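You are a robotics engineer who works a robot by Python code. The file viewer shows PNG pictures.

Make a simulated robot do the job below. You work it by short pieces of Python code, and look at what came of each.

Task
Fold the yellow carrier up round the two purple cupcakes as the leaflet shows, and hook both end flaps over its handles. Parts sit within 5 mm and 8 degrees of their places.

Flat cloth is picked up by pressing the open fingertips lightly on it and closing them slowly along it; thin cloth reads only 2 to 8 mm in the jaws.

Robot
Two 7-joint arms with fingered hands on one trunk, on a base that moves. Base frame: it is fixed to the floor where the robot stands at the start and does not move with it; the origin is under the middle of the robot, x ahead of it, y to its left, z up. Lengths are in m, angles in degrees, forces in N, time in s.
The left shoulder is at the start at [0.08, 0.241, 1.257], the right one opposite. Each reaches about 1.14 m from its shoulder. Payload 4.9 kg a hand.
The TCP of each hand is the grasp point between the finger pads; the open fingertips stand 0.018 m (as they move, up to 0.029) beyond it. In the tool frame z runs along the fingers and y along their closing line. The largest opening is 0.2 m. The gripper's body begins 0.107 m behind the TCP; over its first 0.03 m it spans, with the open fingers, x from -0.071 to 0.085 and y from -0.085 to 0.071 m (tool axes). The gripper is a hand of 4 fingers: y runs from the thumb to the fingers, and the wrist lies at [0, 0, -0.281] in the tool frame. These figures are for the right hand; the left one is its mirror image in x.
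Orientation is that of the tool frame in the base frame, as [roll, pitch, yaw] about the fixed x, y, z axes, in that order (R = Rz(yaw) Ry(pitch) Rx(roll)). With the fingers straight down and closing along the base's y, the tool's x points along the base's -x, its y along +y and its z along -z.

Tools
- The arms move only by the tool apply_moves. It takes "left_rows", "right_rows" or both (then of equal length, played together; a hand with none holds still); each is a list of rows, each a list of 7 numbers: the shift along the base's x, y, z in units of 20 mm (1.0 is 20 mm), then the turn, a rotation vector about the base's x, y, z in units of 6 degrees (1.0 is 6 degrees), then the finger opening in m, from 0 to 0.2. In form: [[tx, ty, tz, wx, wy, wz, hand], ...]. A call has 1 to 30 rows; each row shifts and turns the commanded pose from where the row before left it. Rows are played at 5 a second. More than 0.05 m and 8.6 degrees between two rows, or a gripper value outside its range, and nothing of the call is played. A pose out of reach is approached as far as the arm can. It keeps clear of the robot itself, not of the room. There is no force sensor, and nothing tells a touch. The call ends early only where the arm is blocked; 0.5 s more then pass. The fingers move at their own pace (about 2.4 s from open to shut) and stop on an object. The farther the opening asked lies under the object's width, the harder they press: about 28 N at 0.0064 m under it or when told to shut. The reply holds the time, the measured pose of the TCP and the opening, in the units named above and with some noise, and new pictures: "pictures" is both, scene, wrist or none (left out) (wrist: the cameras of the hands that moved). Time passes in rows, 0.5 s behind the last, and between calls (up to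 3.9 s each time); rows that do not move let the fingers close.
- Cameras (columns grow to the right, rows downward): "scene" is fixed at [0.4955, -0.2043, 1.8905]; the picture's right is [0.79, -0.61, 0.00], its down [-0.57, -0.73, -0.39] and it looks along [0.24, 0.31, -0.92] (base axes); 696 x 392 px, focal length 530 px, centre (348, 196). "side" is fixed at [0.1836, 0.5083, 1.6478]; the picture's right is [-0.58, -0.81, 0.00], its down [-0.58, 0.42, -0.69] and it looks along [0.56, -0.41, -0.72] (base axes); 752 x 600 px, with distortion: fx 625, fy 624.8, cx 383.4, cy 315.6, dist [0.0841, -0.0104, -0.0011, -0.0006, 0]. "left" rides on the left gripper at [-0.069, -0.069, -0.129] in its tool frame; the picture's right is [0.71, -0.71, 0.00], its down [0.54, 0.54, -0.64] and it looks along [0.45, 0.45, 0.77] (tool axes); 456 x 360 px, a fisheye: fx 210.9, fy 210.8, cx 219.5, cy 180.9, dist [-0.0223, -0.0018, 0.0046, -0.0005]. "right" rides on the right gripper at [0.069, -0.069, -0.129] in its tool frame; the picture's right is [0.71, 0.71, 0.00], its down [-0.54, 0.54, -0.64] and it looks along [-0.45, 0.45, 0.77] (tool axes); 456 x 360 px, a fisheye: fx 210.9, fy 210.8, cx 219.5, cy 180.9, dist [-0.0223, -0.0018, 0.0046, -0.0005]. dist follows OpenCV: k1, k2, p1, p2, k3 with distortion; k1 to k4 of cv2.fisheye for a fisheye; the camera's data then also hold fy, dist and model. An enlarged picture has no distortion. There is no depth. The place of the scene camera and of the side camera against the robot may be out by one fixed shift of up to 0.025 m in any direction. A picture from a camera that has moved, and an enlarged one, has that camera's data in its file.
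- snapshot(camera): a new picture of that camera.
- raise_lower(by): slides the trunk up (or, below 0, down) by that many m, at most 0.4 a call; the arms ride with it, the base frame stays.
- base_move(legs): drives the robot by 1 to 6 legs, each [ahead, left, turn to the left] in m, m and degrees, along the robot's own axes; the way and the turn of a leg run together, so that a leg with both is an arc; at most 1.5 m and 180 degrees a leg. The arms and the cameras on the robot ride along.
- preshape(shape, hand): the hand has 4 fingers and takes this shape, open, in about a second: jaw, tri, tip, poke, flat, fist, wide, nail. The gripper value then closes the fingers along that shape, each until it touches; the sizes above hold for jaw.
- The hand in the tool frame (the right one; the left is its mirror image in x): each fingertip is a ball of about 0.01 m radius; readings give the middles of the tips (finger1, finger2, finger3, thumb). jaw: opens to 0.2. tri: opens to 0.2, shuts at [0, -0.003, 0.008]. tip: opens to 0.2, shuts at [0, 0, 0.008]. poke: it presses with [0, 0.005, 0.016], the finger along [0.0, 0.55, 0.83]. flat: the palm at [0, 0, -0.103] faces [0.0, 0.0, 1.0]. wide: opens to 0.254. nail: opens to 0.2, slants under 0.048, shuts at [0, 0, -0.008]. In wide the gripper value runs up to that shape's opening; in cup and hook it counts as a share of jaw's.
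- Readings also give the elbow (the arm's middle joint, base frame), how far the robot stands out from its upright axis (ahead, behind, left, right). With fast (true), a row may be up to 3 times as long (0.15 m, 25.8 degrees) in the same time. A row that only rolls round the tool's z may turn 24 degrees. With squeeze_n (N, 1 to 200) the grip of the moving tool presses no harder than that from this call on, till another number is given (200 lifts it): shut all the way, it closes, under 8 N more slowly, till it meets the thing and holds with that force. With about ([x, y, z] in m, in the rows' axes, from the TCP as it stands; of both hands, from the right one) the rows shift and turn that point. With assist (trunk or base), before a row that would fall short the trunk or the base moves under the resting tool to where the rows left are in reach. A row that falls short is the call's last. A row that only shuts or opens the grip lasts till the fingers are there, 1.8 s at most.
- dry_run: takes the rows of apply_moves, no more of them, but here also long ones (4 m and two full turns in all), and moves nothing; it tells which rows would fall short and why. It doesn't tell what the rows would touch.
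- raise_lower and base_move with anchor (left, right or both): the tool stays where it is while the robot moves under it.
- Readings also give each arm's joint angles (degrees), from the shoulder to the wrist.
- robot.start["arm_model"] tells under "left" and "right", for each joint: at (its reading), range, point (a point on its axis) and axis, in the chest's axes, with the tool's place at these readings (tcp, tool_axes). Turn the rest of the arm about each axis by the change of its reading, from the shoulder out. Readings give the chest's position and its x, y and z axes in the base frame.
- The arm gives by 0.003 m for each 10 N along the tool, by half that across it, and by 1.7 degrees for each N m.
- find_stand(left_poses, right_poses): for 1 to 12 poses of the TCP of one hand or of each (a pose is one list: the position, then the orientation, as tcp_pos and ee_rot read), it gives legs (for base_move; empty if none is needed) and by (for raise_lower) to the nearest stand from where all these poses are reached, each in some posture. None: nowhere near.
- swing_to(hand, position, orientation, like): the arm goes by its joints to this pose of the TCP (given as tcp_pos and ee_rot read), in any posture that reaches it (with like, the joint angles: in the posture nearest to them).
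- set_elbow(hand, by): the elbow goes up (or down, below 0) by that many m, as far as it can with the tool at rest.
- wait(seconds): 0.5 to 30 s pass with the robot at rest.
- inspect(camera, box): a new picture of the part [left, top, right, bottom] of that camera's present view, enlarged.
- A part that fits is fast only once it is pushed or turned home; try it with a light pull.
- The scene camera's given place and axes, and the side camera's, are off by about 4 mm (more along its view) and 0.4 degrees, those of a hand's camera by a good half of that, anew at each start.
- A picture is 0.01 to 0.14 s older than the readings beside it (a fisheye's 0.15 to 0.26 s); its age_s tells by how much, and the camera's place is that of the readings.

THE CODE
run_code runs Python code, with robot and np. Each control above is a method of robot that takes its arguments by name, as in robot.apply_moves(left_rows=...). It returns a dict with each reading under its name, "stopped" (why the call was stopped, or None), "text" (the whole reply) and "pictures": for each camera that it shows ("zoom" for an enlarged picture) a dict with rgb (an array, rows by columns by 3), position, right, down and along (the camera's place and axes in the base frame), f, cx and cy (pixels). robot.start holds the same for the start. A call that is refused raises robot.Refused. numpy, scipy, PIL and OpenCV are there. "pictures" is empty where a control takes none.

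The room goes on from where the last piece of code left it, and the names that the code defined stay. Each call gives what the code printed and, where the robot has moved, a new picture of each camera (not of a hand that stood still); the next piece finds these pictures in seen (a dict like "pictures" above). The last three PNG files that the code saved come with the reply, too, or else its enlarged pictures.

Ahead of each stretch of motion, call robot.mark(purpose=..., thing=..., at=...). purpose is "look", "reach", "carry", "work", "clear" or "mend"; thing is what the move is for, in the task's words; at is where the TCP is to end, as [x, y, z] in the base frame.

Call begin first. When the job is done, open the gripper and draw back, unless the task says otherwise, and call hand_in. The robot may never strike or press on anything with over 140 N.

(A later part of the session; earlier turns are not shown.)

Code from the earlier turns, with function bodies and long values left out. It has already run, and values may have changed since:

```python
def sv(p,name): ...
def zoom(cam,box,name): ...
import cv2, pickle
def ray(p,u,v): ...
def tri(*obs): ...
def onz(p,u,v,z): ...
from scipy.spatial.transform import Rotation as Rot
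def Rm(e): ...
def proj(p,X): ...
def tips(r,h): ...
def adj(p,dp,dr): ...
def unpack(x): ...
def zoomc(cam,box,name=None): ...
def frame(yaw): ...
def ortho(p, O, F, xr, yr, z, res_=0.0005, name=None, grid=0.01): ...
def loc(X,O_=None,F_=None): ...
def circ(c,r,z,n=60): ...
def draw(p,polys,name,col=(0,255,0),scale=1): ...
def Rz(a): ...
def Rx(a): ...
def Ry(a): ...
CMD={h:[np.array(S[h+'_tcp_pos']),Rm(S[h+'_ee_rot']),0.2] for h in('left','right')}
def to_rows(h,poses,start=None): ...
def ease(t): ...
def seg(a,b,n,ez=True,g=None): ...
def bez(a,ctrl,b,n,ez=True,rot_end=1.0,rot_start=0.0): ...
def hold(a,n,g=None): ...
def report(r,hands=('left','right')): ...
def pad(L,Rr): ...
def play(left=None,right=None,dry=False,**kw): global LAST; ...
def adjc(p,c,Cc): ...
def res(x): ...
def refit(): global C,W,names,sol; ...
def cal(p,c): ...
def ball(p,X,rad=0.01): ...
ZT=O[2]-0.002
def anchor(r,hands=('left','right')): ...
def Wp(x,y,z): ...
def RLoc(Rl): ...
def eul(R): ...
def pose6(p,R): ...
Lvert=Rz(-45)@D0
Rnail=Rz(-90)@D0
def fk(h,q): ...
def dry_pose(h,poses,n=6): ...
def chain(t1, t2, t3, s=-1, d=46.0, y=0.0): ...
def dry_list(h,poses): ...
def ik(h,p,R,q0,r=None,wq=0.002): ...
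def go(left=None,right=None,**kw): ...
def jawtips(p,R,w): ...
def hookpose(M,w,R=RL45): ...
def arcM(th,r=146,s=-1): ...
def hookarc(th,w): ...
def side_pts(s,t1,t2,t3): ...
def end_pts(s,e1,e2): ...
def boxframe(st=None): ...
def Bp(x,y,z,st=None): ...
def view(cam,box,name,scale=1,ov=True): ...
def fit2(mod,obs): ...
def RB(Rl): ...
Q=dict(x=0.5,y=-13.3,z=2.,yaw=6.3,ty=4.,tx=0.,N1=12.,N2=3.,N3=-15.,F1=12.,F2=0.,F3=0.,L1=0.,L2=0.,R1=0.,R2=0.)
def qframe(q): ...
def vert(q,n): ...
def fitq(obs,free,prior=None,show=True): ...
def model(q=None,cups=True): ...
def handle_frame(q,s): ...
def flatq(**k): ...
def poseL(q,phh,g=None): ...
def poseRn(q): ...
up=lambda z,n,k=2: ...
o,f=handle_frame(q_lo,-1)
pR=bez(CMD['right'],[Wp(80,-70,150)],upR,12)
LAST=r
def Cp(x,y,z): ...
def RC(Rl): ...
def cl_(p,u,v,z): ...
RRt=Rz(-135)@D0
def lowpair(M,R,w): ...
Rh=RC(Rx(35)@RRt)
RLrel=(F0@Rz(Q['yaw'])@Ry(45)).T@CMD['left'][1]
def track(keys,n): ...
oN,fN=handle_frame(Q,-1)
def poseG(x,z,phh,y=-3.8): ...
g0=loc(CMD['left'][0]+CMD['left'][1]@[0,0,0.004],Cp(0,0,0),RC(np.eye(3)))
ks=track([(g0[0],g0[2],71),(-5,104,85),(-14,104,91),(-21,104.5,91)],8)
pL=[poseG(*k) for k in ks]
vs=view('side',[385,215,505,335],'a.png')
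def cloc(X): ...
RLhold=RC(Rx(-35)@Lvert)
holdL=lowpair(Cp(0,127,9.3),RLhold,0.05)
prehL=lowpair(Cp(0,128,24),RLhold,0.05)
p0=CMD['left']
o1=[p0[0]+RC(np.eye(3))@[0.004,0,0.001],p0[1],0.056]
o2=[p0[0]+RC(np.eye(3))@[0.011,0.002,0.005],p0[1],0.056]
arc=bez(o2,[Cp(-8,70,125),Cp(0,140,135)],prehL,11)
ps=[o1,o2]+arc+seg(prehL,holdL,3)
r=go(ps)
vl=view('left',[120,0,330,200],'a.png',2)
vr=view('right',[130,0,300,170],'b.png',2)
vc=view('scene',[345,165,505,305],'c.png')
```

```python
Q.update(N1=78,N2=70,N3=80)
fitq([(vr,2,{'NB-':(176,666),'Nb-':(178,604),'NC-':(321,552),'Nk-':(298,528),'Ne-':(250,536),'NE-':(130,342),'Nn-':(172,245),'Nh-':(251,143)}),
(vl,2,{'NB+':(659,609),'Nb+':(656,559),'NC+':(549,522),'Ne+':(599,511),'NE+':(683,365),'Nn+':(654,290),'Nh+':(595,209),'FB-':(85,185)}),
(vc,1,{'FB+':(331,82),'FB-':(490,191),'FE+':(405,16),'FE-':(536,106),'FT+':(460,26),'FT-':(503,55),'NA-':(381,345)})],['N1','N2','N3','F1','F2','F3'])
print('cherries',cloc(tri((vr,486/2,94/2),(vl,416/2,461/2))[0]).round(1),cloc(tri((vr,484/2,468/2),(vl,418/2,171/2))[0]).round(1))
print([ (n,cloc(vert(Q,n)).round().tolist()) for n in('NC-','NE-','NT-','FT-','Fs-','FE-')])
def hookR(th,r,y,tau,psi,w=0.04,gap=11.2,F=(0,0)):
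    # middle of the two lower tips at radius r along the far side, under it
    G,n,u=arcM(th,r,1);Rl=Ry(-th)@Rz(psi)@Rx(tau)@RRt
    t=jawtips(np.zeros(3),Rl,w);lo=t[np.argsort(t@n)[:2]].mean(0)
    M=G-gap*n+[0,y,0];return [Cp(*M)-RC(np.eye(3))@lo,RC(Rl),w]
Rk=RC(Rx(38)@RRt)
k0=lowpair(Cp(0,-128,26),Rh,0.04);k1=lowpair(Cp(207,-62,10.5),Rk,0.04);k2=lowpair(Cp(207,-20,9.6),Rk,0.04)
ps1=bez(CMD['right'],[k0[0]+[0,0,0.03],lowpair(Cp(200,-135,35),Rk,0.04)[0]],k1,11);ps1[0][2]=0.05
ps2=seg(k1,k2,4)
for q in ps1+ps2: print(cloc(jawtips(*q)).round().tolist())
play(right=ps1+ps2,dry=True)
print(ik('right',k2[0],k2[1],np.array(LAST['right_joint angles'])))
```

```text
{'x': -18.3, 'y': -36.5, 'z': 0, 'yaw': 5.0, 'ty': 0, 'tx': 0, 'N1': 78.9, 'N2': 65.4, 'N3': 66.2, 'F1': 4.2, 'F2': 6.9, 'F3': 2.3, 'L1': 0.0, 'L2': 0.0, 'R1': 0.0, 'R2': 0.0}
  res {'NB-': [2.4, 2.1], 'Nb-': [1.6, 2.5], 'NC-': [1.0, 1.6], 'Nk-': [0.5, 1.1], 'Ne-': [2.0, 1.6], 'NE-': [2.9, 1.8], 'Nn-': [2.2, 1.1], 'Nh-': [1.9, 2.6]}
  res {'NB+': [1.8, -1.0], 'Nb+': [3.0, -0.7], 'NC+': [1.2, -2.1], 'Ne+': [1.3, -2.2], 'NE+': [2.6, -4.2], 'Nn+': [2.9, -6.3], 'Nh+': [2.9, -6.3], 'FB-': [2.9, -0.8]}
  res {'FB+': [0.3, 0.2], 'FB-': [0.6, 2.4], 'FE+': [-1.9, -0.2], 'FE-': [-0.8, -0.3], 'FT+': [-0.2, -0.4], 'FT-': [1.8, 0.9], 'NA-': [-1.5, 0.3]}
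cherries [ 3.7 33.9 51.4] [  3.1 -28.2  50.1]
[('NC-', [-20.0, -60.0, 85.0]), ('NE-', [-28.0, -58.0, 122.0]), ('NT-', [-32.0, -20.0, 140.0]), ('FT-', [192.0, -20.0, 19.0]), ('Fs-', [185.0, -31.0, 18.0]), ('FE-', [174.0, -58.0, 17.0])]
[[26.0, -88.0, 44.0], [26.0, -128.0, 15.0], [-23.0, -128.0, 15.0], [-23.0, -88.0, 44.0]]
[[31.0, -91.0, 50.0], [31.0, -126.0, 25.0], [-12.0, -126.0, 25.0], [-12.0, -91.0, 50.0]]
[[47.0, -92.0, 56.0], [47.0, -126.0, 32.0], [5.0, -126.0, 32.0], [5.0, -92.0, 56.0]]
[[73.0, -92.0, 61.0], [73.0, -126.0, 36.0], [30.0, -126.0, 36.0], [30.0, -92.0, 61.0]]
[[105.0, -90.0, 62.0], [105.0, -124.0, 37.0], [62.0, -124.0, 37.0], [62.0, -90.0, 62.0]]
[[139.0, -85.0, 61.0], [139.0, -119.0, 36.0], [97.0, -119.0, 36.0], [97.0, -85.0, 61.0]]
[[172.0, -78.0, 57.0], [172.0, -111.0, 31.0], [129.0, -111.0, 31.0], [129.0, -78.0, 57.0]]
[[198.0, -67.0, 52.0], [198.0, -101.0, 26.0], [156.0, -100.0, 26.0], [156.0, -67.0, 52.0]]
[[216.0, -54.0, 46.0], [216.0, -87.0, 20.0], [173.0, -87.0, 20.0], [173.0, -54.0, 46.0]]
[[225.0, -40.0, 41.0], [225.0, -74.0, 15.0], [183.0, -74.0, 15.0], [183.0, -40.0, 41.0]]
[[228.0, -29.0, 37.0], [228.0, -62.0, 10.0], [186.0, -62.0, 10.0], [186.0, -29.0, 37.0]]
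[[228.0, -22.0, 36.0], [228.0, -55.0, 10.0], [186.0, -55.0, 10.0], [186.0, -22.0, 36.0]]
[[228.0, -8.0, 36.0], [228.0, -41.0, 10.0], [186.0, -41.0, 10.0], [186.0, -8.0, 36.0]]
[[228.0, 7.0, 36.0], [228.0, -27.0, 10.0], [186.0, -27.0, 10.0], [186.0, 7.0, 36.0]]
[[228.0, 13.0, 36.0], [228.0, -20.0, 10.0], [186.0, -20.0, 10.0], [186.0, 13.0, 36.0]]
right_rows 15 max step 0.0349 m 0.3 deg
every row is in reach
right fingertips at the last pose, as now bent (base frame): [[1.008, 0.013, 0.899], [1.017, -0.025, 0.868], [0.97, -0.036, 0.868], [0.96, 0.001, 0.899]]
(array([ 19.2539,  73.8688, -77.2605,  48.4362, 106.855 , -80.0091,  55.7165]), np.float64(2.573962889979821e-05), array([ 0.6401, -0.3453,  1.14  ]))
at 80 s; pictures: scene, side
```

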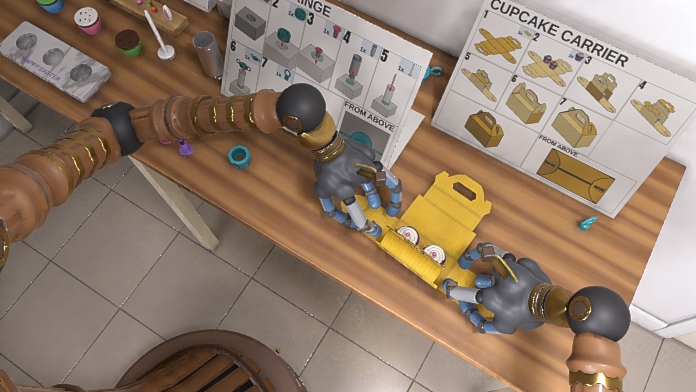

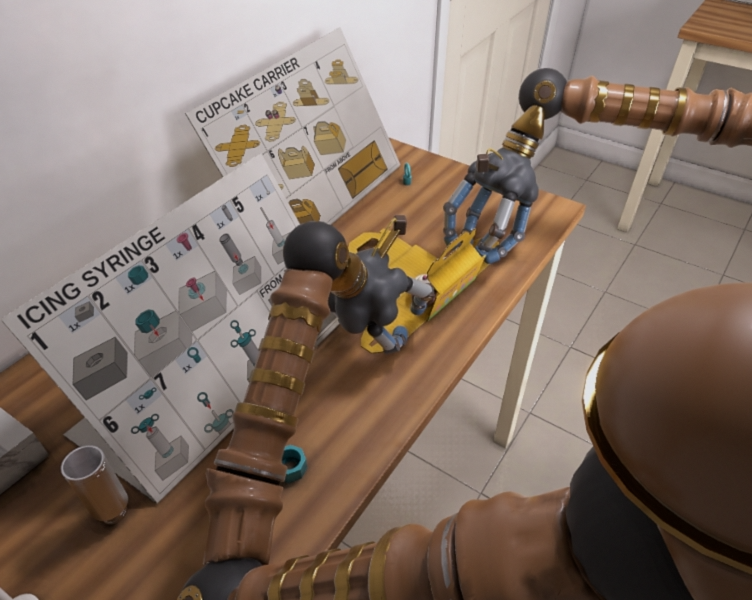

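```python
def lowest(M,R,w):
    t=jawtips(np.zeros(3),R,w);return [M-t[np.argmin(t[:,2])],R,w]
Rs=Rz(10)@Rx(38)@Rnail
k1=lowest(Cp(195,-66,11),RC(Rs),0.05);k2=lowest(Cp(186,-19,9.3),RC(Rs),0.05)
ps1=bez(CMD['right'],[CMD['right'][0]+[0,0,0.04],lowest(Cp(195,-140,40),RC(Rs),0.05)[0]],k1,11,rot_start=0.15)
ps2=seg(k1,k2,5)
for q in ps1+ps2: print(cloc(jawtips(*q)).round().tolist())
robot.mark(purpose='reach',thing='far handle of the carrier',at=list(k2[0]))
r=go(right=ps1+ps2);print(cloc(tips(r,'right')).round(1))
vl=view('left',[20,0,240,190],'a.png',2);vr=view('right',[100,60,330,290],'b.png',2);vs=view('side',[330,195,430,285],'c.png')
```

```text
[[26.0, -87.0, 43.0], [26.0, -128.0, 14.0], [-23.0, -127.0, 14.0], [-23.0, -87.0, 43.0]]
[[33.0, -87.0, 51.0], [34.0, -127.0, 22.0], [-15.0, -128.0, 22.0], [-16.0, -87.0, 50.0]]
[[47.0, -85.0, 59.0], [52.0, -125.0, 30.0], [2.0, -129.0, 28.0], [-2.0, -89.0, 57.0]]
[[68.0, -82.0, 66.0], [78.0, -122.0, 37.0], [29.0, -130.0, 32.0], [20.0, -90.0, 61.0]]
[[95.0, -78.0, 71.0], [110.0, -116.0, 42.0], [62.0, -128.0, 34.0], [48.0, -90.0, 63.0]]
[[124.0, -71.0, 73.0], [144.0, -107.0, 45.0], [99.0, -124.0, 34.0], [79.0, -89.0, 62.0]]
[[150.0, -62.0, 72.0], [175.0, -95.0, 45.0], [133.0, -117.0, 31.0], [107.0, -84.0, 58.0]]
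[[169.0, -50.0, 69.0], [200.0, -80.0, 43.0], [161.0, -106.0, 27.0], [131.0, -76.0, 52.0]]
[[181.0, -37.0, 64.0], [216.0, -63.0, 40.0], [180.0, -92.0, 21.0], [146.0, -66.0, 45.0]]
[[186.0, -23.0, 59.0], [223.0, -47.0, 36.0], [191.0, -78.0, 16.0], [154.0, -55.0, 38.0]]
[[185.0, -12.0, 54.0], [225.0, -33.0, 33.0], [195.0, -66.0, 11.0], [156.0, -45.0, 33.0]]
[[184.0, -7.0, 54.0], [224.0, -28.0, 32.0], [194.0, -61.0, 11.0], [155.0, -40.0, 32.0]]
[[182.0, 5.0, 53.0], [222.0, -16.0, 32.0], [192.0, -49.0, 10.0], [153.0, -28.0, 32.0]]
[[180.0, 19.0, 53.0], [219.0, -2.0, 31.0], [189.0, -36.0, 10.0], [150.0, -14.0, 31.0]]
[[177.0, 30.0, 53.0], [217.0, 9.0, 31.0], [187.0, -24.0, 9.0], [148.0, -3.0, 31.0]]
[[176.0, 35.0, 52.0], [216.0, 14.0, 31.0], [186.0, -19.0, 9.0], [147.0, 2.0, 31.0]]
t 84.0 stopped None
right [ 0.9627 -0.011   0.8966] [-179.8, -37.6, 113.1] err mm [ 1.4  1.  -1.6] deg [-0.4 -0.   0. ] w 0.0495 jaw
   tips [[0.0347, -0.0007, 0.0075], [0.0006, 0.0347, 0.0092], [-0.035, 0.0003, 0.0086], [-0.0002, -0.0354, 0.0074]] q [17.8, 74.6, -77.3, 48.1, 107.7, -85.5, 3.8]
[[177.4  35.4  50.8]
 [216.7  16.   28.5]
 [187.8 -18.2   7.4]
 [148.    2.   29.6]]
at 84 s; pictures: scene, right, side, a.png, b.png, c.png
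```

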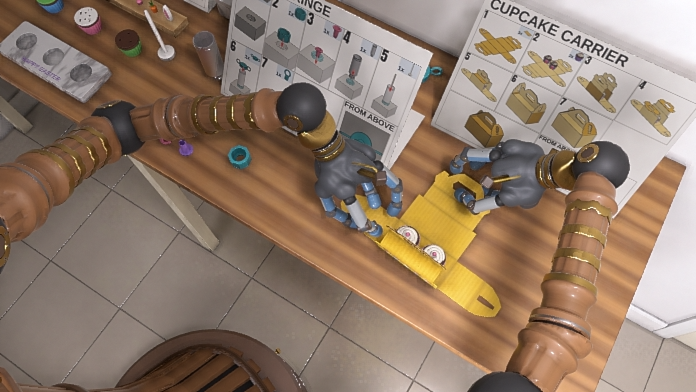

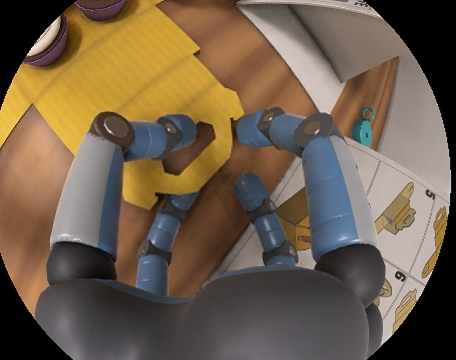

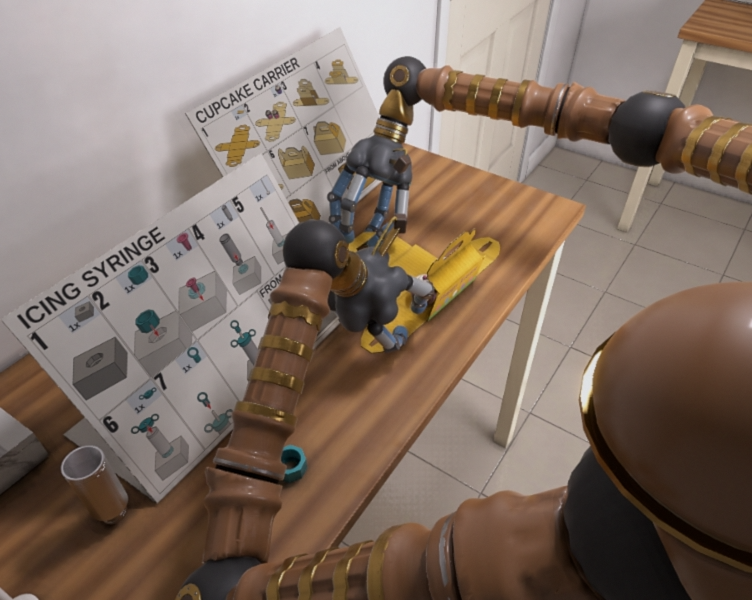

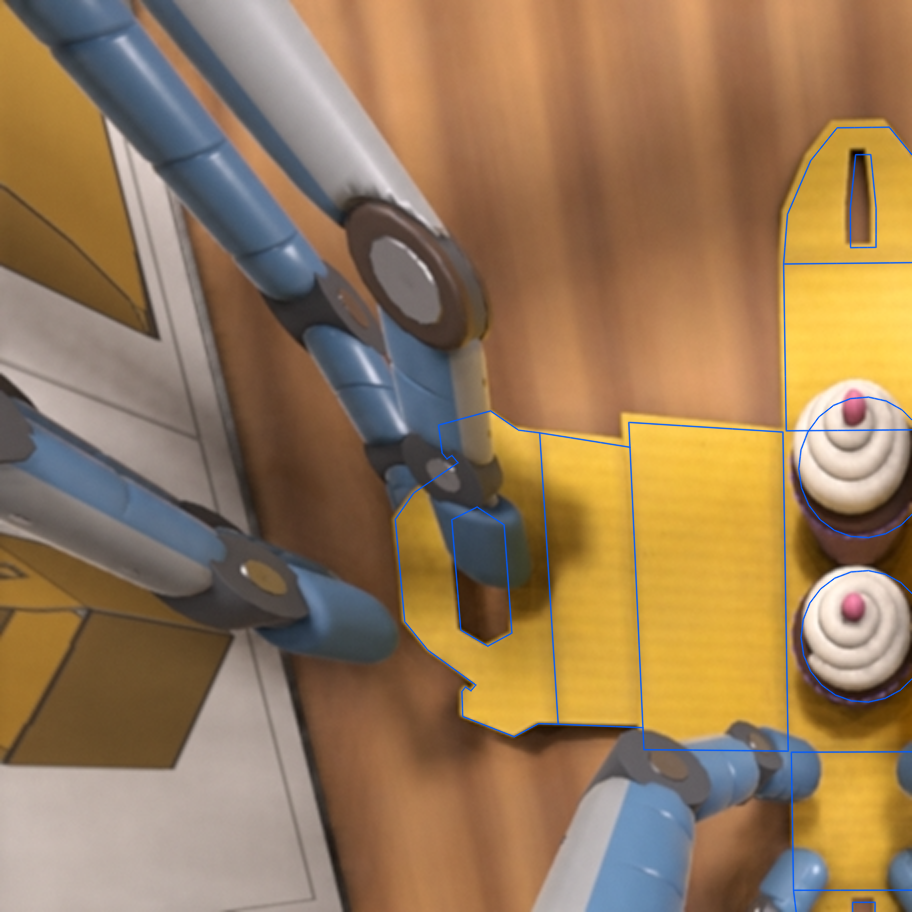

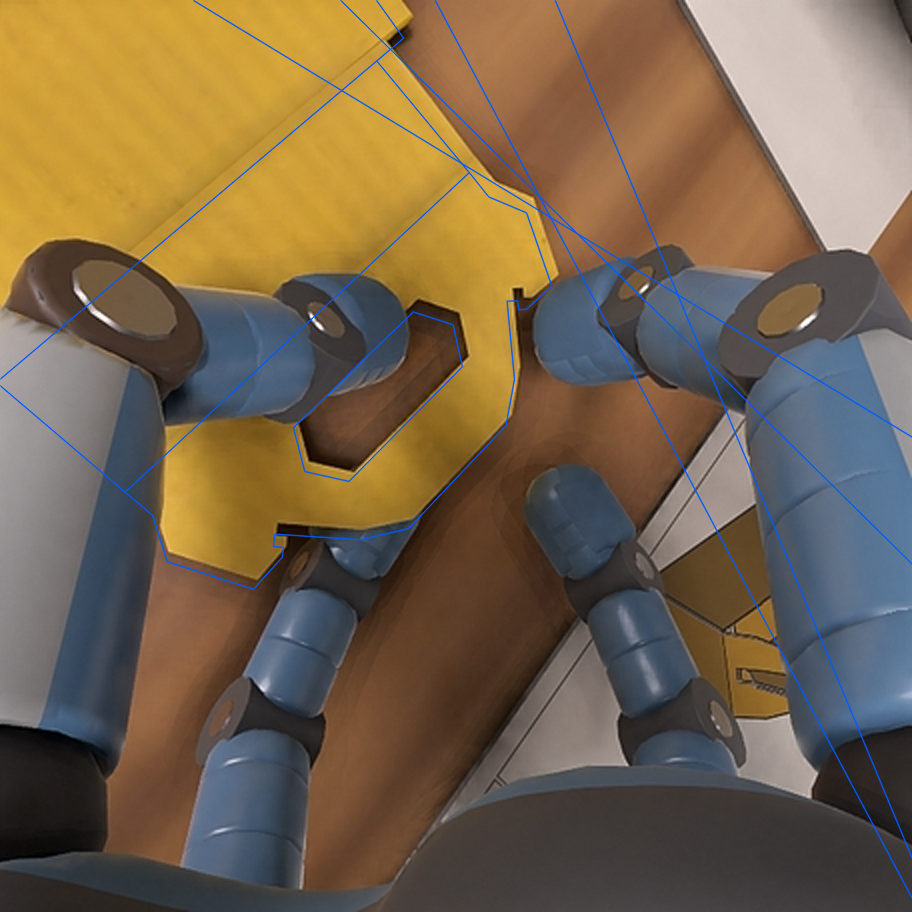

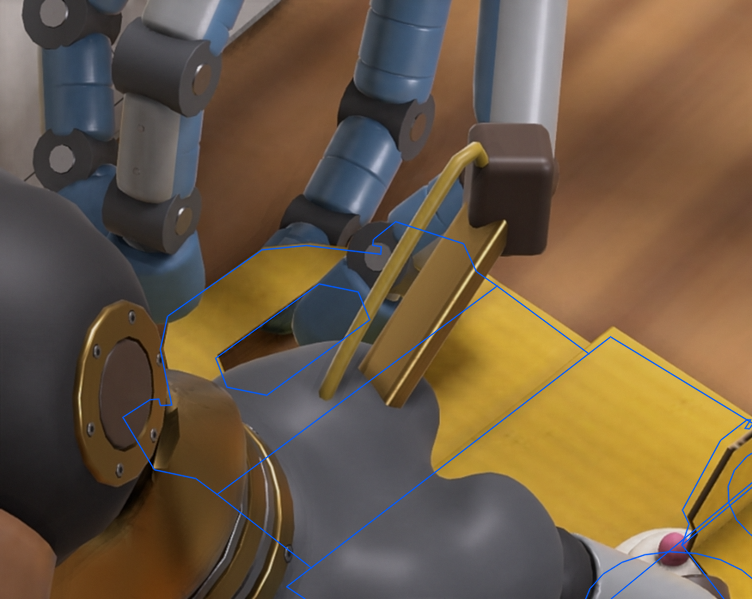

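```python
from matplotlib.path import Path as MP
def fingers(p,R,w):
    rb=w/2+0.01;f=np.clip((w-0.0)/0.2,0,1)
    rd=rb+0.017*(1-f)**1.2;zd=-0.003-0.012*f**0.6;rk=0.052+0.040*f**0.8;zk=-0.041-0.012*f
    out=[]
    for a in((1,0),(0,1),(-1,0),(0,-1)):
        J=np.array([[a[0]*r_,a[1]*r_,z_] for r_,z_ in((rb,0.008),(rd,zd),(rk,zk),(0.045,-0.107))])
        out.append(p+np.concatenate([np.linspace(J[i],J[i+1],5,endpoint=False) for i in range(3)])@R.T)
    return out
def panels(q):
    o,f=qframe(q);P_={}
    for s,k in((-1,'N'),(1,'F')):
        a=side_pts(s,q[k+'1'],q[k+'2'],q[k+'3']);P_[k+'wall']=a[0][:4];P_[k+'roof']=a[1];P_[k+'hand']=a[2]
    for s,k in((1,'L'),(-1,'R')):
        a=end_pts(s,q[k+'1'],q[k+'2']);P_[k+'end']=a[0][:4];P_[k+'flap']=a[1]
    return {k:o*1000+v@f.T for k,v in P_.items()}
def pdist(X,poly):
    c=poly.mean(0);U,S_,Vt=np.linalg.svd(poly-c);n=Vt[2];p2=(poly-c)@Vt[:2].T;x2=(X-c)@Vt[:2].T
    ins=MP(p2).contains_points(x2);d=np.where(ins,np.abs((X-c)@n),1e9)
    for a,b in zip(poly,np.roll(poly,-1,0)):
        t=np.clip((X-a)@(b-a)/max(1e-9,(b-a)@(b-a)),0,1);d=np.minimum(d,np.linalg.norm(X-a-np.outer(t,b-a),axis=1))
    return d
def clear(pose,q,thr=6):
    Pn=panels(q);out=[]
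    for i,F_ in enumerate(fingers(*pose)):
        for k,v in Pn.items():
            d=pdist(F_*1000,v)-10.8;j=int(d.argmin())
            if d[j]<thr: out.append('f%d.%d-%s %.0f'%(i,j,k,d[j]))
    zmin=min(F_[:,2].min() for F_ in fingers(*pose))-0.011-ZT
    ax=pose[1][:,2];body=pose[0][2]-0.107*ax[2]-0.085*np.sqrt(max(0,1-ax[2]**2))-ZT
    return 'finger z %.0f body z %.0f '%(zmin*1000,body*1000)+', '.join(out)
RS0=Rz(15)@Rx(90)@RRt                       # right hand in the flat far handle's axes, side pinch
Rend=Ry(-54)@RS0;rv=Rot.from_matrix(Rend@Rs.T).as_rotvec();print(np.degrees(np.linalg.norm(rv)))
ihook=int(np.argmin(jawtips(np.zeros(3),RC(Rs),0.05)[:,2]))
ks=track([(7.2,150,-19,0),(19,149,-21,8),(30,140,-35,32),(41,119,-47,66),(52,96,-55,100)],15);pR=[];qs=[]
for th,r_,y_,f_ in ks:
    G,n_,u_=arcM(th,r_,1);R=RC(Rot.from_rotvec(rv*f_/100).as_matrix()@Rs)
    pose=[Cp(*(G-10.8*n_+[0,y_,0]))-jawtips(np.zeros(3),R,0.05)[ihook],R,0.05];pR.append(pose)
    q=flatq(F1=th-1,F2=3,F3=0);qs.append(q);print(round(th),clear(pose,q))
o,f=handle_frame(qs[-1],1);print(loc(jawtips(*pR[-1]),o,f).round())
play(right=pR,dry=True);print(ik('right',pR[-1][0],pR[-1][1],np.array(LAST['right_joint angles'])))
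```

```text
Traceback (most recent call last):
  File "code60", line 1, in <module>
    from matplotlib.path import Path as MP
ModuleNotFoundError: No module named 'matplotlib'
at 84 s; pictures: none, as the robot has not moved
```

```python
def fingers(p,R,w):
    rb=w/2+0.01;f=np.clip((w-0.0)/0.2,0,1)
    rd=rb+0.017*(1-f)**1.2;zd=-0.003-0.012*f**0.6;rk=0.052+0.040*f**0.8;zk=-0.041-0.012*f
    out=[]
    for a in((1,0),(0,1),(-1,0),(0,-1)):
        J=np.array([[a[0]*r_,a[1]*r_,z_] for r_,z_ in((rb,0.008),(rd,zd),(rk,zk),(0.045,-0.107))])
        out.append(p+np.concatenate([np.linspace(J[i],J[i+1],5,endpoint=False) for i in range(3)])@R.T)
    return out
def panels(q):
    o,f=qframe(q);P_={}
    for s,k in((-1,'N'),(1,'F')):
        a=side_pts(s,q[k+'1'],q[k+'2'],q[k+'3']);P_[k+'wall']=a[0][:4];P_[k+'roof']=a[1];P_[k+'hand']=a[2]
    for s,k in((1,'L'),(-1,'R')):
        a=end_pts(s,q[k+'1'],q[k+'2']);P_[k+'end']=a[0][:4];P_[k+'flap']=a[1]
    return {k:o*1000+v@f.T for k,v in P_.items()}
def pdist(X,poly):
    c=poly.mean(0);U,S_,Vt=np.linalg.svd(poly-c);n=Vt[2];p2=((poly-c)@Vt[:2].T).astype(np.float32);x2=(X-c)@Vt[:2].T
    e=np.array([max(0,-cv2.pointPolygonTest(p2,(float(a),float(b)),True)) for a,b in x2])
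    return np.hypot(e,(X-c)@n)
def clear(pose,q,thr=6):
    Pn=panels(q);out=[]
    for i,F_ in enumerate(fingers(*pose)):
        for k,v in Pn.items():
            d=pdist(F_*1000,v)-10.8;j=int(d.argmin())
            if d[j]<thr: out.append('f%d.%d-%s %.0f'%(i,j,k,d[j]))
    zmin=min(F_[:,2].min() for F_ in fingers(*pose))-0.011-ZT
    ax=pose[1][:,2];body=pose[0][2]-0.107*ax[2]-0.085*np.sqrt(max(0,1-ax[2]**2))-ZT
    return 'finger z %.0f body z %.0f '%(zmin*1000,body*1000)+', '.join(out)
RS0=Rz(15)@Rx(90)@RRt                       # right hand in the flat far handle's axes, side pinch
Rend=Ry(-54)@RS0;rv=Rot.from_matrix(Rend@Rs.T).as_rotvec();print(np.degrees(np.linalg.norm(rv)))
ihook=int(np.argmin(jawtips(np.zeros(3),RC(Rs),0.05)[:,2]))
ks=track([(7.2,150,-19,0),(19,149,-21,8),(30,140,-35,32),(41,119,-47,66),(52,96,-55,100)],15);pR=[];qs=[]
for th,r_,y_,f_ in ks:
    G,n_,u_=arcM(th,r_,1);R=RC(Rot.from_rotvec(rv*f_/100).as_matrix()@Rs)
    pose=[Cp(*(G-10.8*n_+[0,y_,0]))-jawtips(np.zeros(3),R,0.05)[ihook],R,0.05];pR.append(pose)
    q=flatq(F1=th-1,F2=3,F3=0);qs.append(q);print(round(th),clear(pose,q))
o,f=handle_frame(qs[-1],1);print(loc(jawtips(*pR[-1]),o,f).round())
play(right=pR,dry=True);print(ik('right',pR[-1][0],pR[-1][1],np.array(LAST['right_joint angles'])))
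```

```text
40.58517927697327
13 finger z 12 body z 81 f2.3-Fhand -0
18 finger z 26 body z 91 f2.3-Fhand 0
22 finger z 36 body z 97 f2.2-Fhand 1
25 finger z 43 body z 98 f2.2-Fhand 1
28 finger z 48 body z 97 f2.0-Fhand 1
31 finger z 53 body z 95 f2.0-Fhand 1
34 finger z 56 body z 91 f2.0-Fhand 1
37 finger z 56 body z 86 f1.0-Fhand 3, f2.0-Fhand 1
39 finger z 56 body z 80 f1.0-Fhand -0, f2.0-Fhand 1
42 finger z 55 body z 74 f1.0-Fhand -1, f2.0-Fhand 1
44 finger z 52 body z 68 f1.0-Fhand -1, f2.0-Froof 5, f2.0-Fhand 0
47 finger z 49 body z 61 f1.0-Fhand -1, f2.0-Froof 2, f2.0-Fhand 0
49 finger z 46 body z 55 f1.0-Fhand -1, f2.0-Froof 0, f2.0-Fhand 0
50 finger z 43 body z 50 f1.0-Fhand 0, f2.0-Froof -0, f2.0-Fhand 0
52 finger z 41 body z 45 f1.0-Fhand 1, f2.0-Froof -0, f2.0-Fhand 1
[[ 42. -42.  39.]
 [ 42. -42. -11.]
 [ -6. -55. -11.]
 [ -6. -55.  39.]]
right_rows 15 max step 0.0147 m 3.4 deg
every row is in reach
right fingertips at the last pose, as now bent (base frame): [[0.884, -0.077, 0.997], [0.923, -0.066, 0.967], [0.899, -0.086, 0.929], [0.86, -0.095, 0.958]]
(array([ 30.5752,  61.668 , -65.053 ,  50.5091, 130.6336, -97.846 , -10.6137]), np.float64(0.00013013266215849506), array([ 0.5846, -0.4124,  1.0592]))
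at 84 s; pictures: scene, side
```

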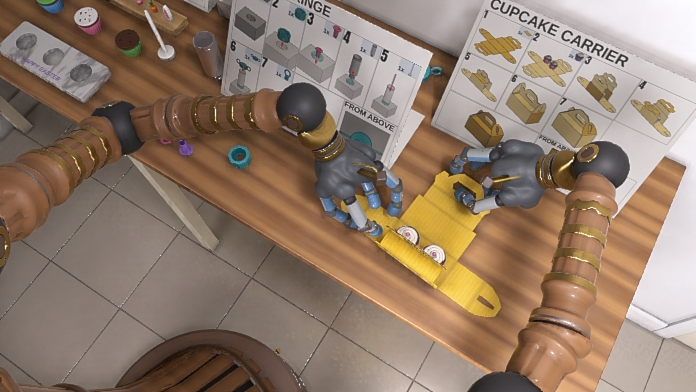

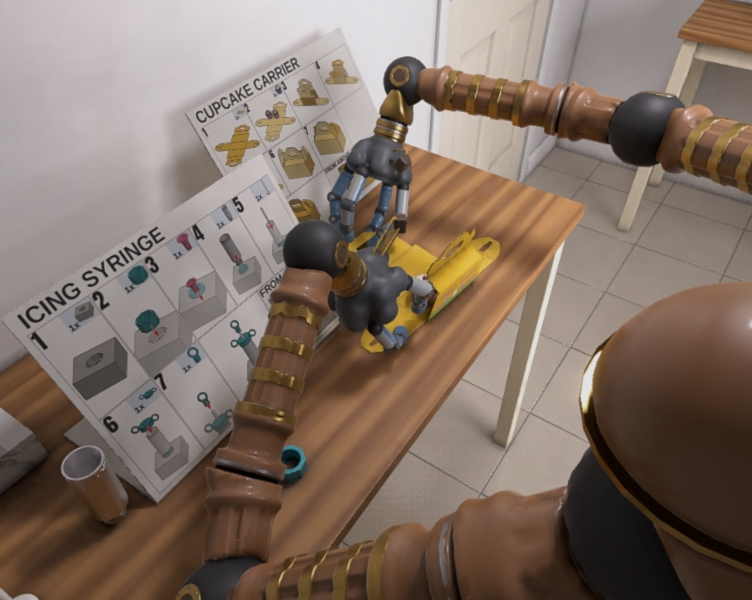

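```python
Rend=Ry(-58)@RS0;rv=Rot.from_matrix(Rend@Rs.T).as_rotvec()
ks=track([(7.2,150,-19,0),(20,149,-21,15),(34,145,-31,55),(46,134,-46,95),(52,115,-52,100),(56,97,-55,100)],17);pR=[];qs=[]
for th,r_,y_,f_ in ks:
    G,n_,u_=arcM(th,r_,1);R=RC(Rot.from_rotvec(rv*f_/100).as_matrix()@Rs)
    pose=[Cp(*(G-10.8*n_+[0,y_,0]))-jawtips(np.zeros(3),R,0.05)[ihook],R,0.05];pR.append(pose)
    q=flatq(F1=th-1,F2=3,F3=0);qs.append(q);o,f=handle_frame(q,1);print(round(th),loc(jawtips(*pose),o,f)[1].round(),clear(pose,q))
```

```text
12 [82. 13.  2.] finger z 12 body z 78 f2.3-Fhand -0
18 [83. 11.  1.] finger z 25 body z 87 f2.3-Fhand 0
22 [84.  9. -0.] finger z 35 body z 92 f2.2-Fhand 1
25 [84.  6. -1.] finger z 43 body z 93 f2.0-Fhand 2
28 [85.  3. -1.] finger z 49 body z 93 f2.0-Fhand 2
30 [85. -1. -1.] finger z 55 body z 91 f2.0-Fhand 2
33 [85. -6. -1.] finger z 59 body z 89 f2.0-Fhand 2
36 [ 85. -11.  -1.] finger z 63 body z 86 f2.0-Fhand 2
39 [ 84. -17.  -2.] finger z 64 body z 81 f2.0-Fhand 1
42 [ 83. -23.  -2.] finger z 64 body z 76 f2.0-Fhand 1
44 [ 81. -29.  -3.] finger z 63 body z 72 f2.0-Fhand 1
47 [ 77. -33.  -5.] finger z 64 body z 70 f2.0-Fhand 1
50 [ 70. -37.  -6.] finger z 61 body z 65 f2.0-Fhand 1
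52 [ 61. -39.  -8.] finger z 57 body z 61 f2.0-Fhand 1
54 [ 54. -41.  -9.] finger z 54 body z 58 f1.0-Fhand 4, f2.0-Froof 2, f2.0-Fhand 0
55 [ 48. -42. -10.] finger z 50 body z 54 f1.0-Fhand 2, f2.0-Froof 0, f2.0-Fhand 0
56 [ 43. -42. -11.] finger z 47 body z 51 f1.0-Fhand 1, f2.0-Froof -0, f2.0-Fhand 1
at 84 s; pictures: none, as the robot has not moved
```

```python
robot.mark(purpose='work',thing='far side wall of the carrier',at=list(pR[-1][0]))
r=go(right=pR);Q.update(qs[-1]);print(r['right_elbow'])
vl=view('left',[90,0,330,170],'a.png',2);vr=view('right',[100,30,340,270],'b.png',2);vc=view('scene',[345,150,525,305],'c.png')
```

```text
t 87.9 stopped None
right [ 0.8893 -0.0904  0.9699] [136.7, -72.4, 155.8] err mm [2.1 0.2 0.1] deg [ 0.  -0.2 -0.1] w 0.0495 jaw
   tips [[0.0347, -0.0007, 0.0075], [0.0006, 0.0347, 0.0092], [-0.035, 0.0003, 0.0086], [-0.0002, -0.0354, 0.0074]] q [32.2, 59.9, -63.0, 55.2, 127.8, -96.5, -11.8]
[0.5748, -0.4212, 1.0432]
at 88 s; pictures: scene, right, side, a.png, b.png, c.png
```

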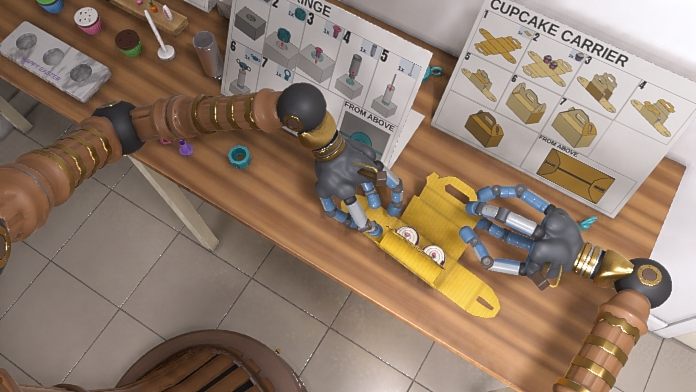

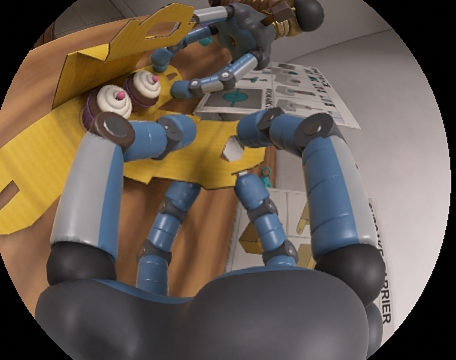

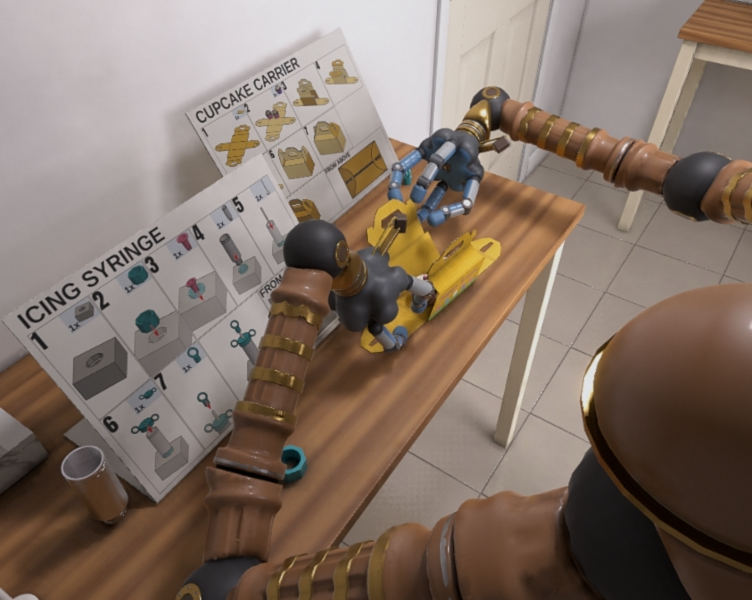

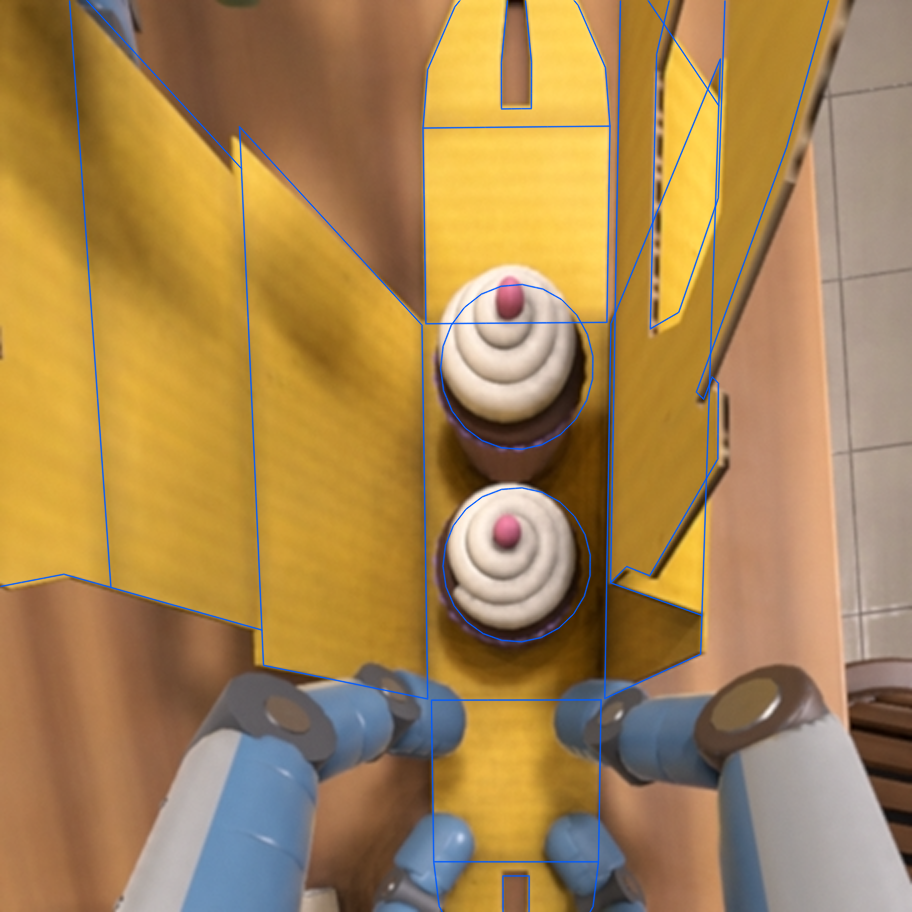

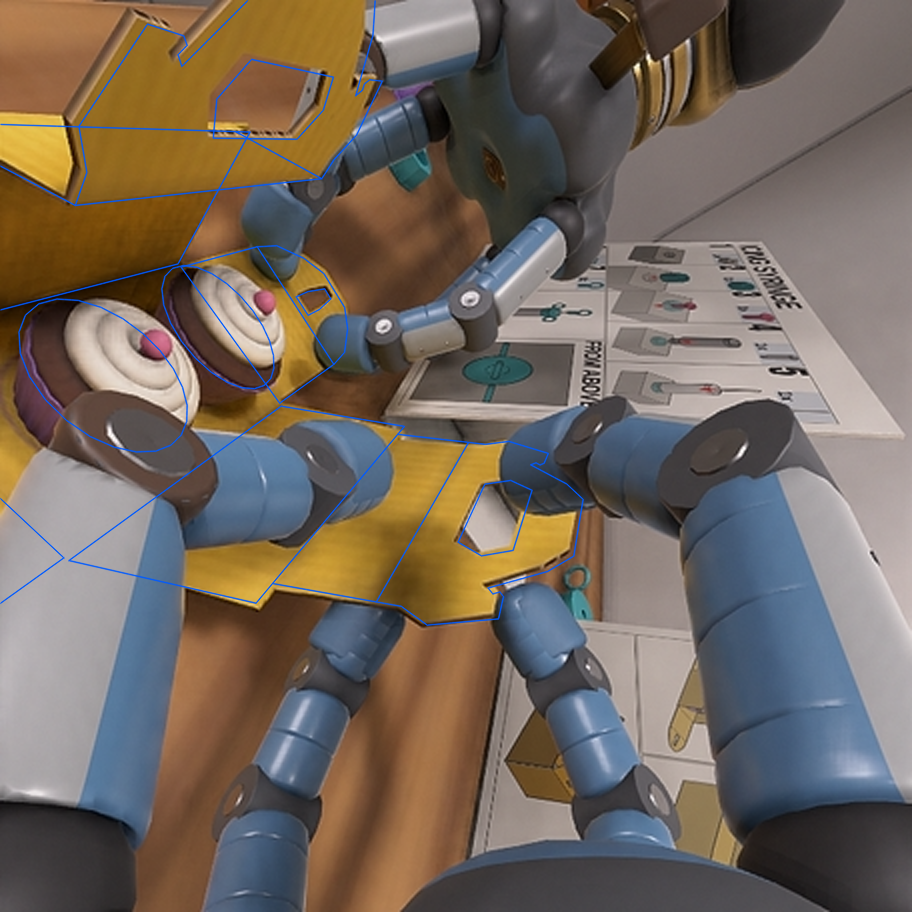

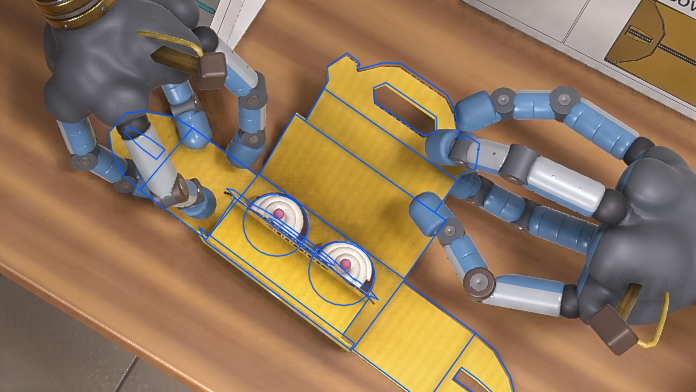

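```python
gF=np.array([21.5,-51,0.0])
def poseF(q,lead=0,w=0.0):
    o,f=handle_frame(q,1);R=f@Ry(-lead)@RS0
    return [o+f@gF/1000-R@[0,0,0.004],R,w]
CMD['right'][0]=CMD['right'][0]+np.array([0.001,0,-0.0003])
qa=flatq(F1=56,F2=9,F3=-2);a=poseF(qa)
print(loc(a[0]),loc(CMD['right'][0]))
robot.mark(purpose='work',thing='far side wall of the carrier',at=list(poseF(flatq(F1=80,F2=34,F3=30))[0]))
ps=seg(CMD['right'],a,3);ps[0][2]=0.05
r=go(right=ps+hold(a,2),squeeze_n=24,pictures='none')
o,f=handle_frame(qa,1);print(loc(tips(r,'right'),o,f).round(1))
ks=track([(56,9,-2,0),(58,20,-4,4),(64,30,4,2),(80,35,30,-5)],7);pR=[]
for k in ks:
    q=flatq(F1=k[0],F2=k[1],F3=k[2]);pR.append(poseF(q,k[3]))
r=go(right=pR);Q.update(q);print(r['right_elbow'])
vl=view('left',[110,0,330,170],'a.png',2);vr=view('right',[60,30,300,270],'b.png',2);vc=view('scene',[355,160,515,295],'c.png')
```

```text
[ 82.8695 -82.777  106.7956] [ 79.1922 -84.7882 108.4211]
t 89.4 stopped None
right [ 0.8908 -0.0894  0.9673] [124.4, -64.8, 167.3] err mm [-0.8 -1.4 -0.6] deg [-0.1  0.  -0.1] w 0.0242 jaw
   tips [[0.0176, 0.0003, 0.0076], [-0.0011, 0.0317, 0.0079], [-0.035, 0.0003, 0.0086], [-0.0002, -0.017, 0.0088]] q [33.4, 59.5, -63.3, 57.7, 126.6, -94.0, -19.1]
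[[ 31.9 -45.3  12.9]
 [ 40.4 -42.8 -22.5]
 [ -4.3 -54.2 -24.2]
 [  7.6 -50.7  12.6]]
Traceback (most recent call last):
  File "code64", line 15, in <module>
    r=go(right=pR);Q.update(q);print(r['right_elbow'])
  File "code28", line 8, in go
    return play(left,right,**kw)
  File "code12", line 54, in play
    r=robot.apply_moves(**a,**kw)
Refused: row 1 steps farther than a row can; nothing moved
at 90 s; pictures: scene, right, side
```

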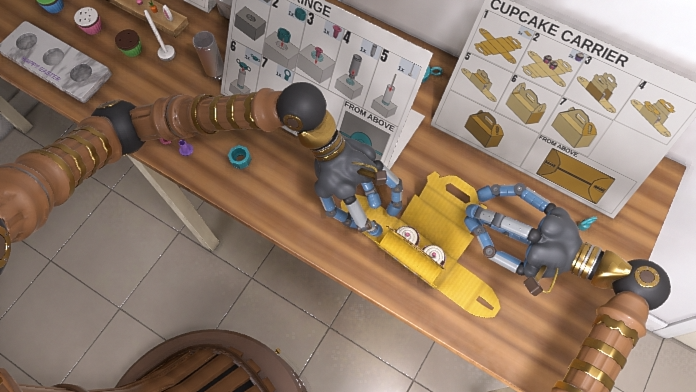

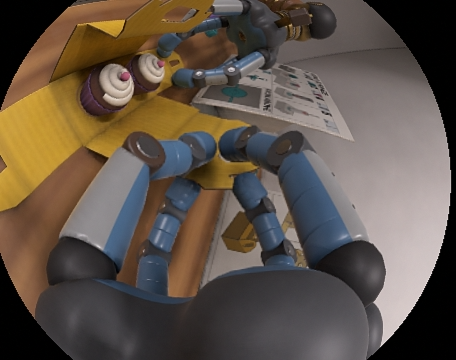

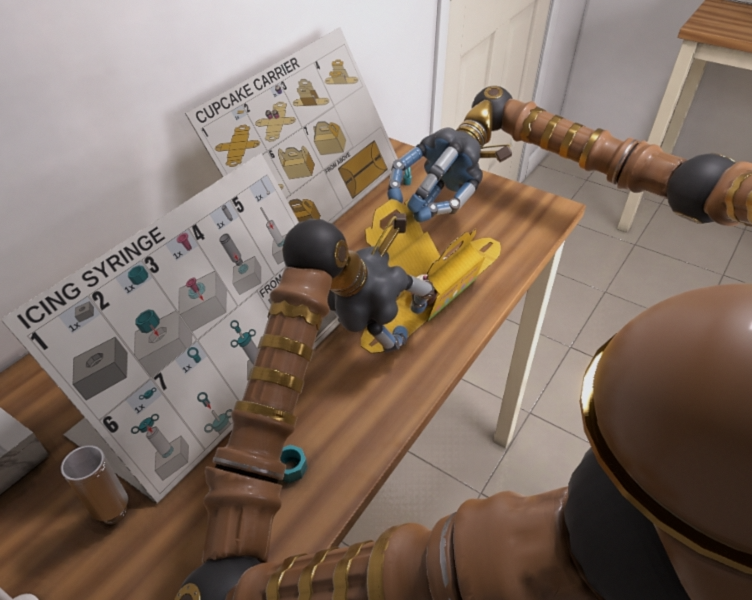

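```python
r=go(right=hold(CMD['right'],2))
o,f=handle_frame(qa,1);print(loc(tips(r,'right'),o,f).round(1));Q.update(qa)
vl=view('left',[110,0,330,170],'a.png',2);vr=view('right',[130,80,290,240],'b.png',2);vc=view('scene',[400,160,530,275],'c.png')
```

```text
t 91.8 stopped None
right [ 0.8908 -0.0889  0.9673] [124.4, -64.8, 167.4] err mm [-0.8 -0.9 -0.6] deg [-0.1  0.   0. ] w 0.0083 jaw
   tips [[0.0084, 0.0059, 0.0083], [0.0001, 0.0213, 0.0035], [-0.0189, 0.0005, 0.0033], [0.0, -0.0041, 0.0067]] q [33.4, 59.5, -63.3, 57.6, 126.6, -94.1, -19.2]
[[ 29.2 -44.9   2.4]
 [ 35.3 -48.2 -14.4]
 [  8.2 -55.7 -13.1]
 [ 17.1 -49.8   3.5]]
at 92 s; pictures: scene, right, side, a.png, b.png, c.png
```

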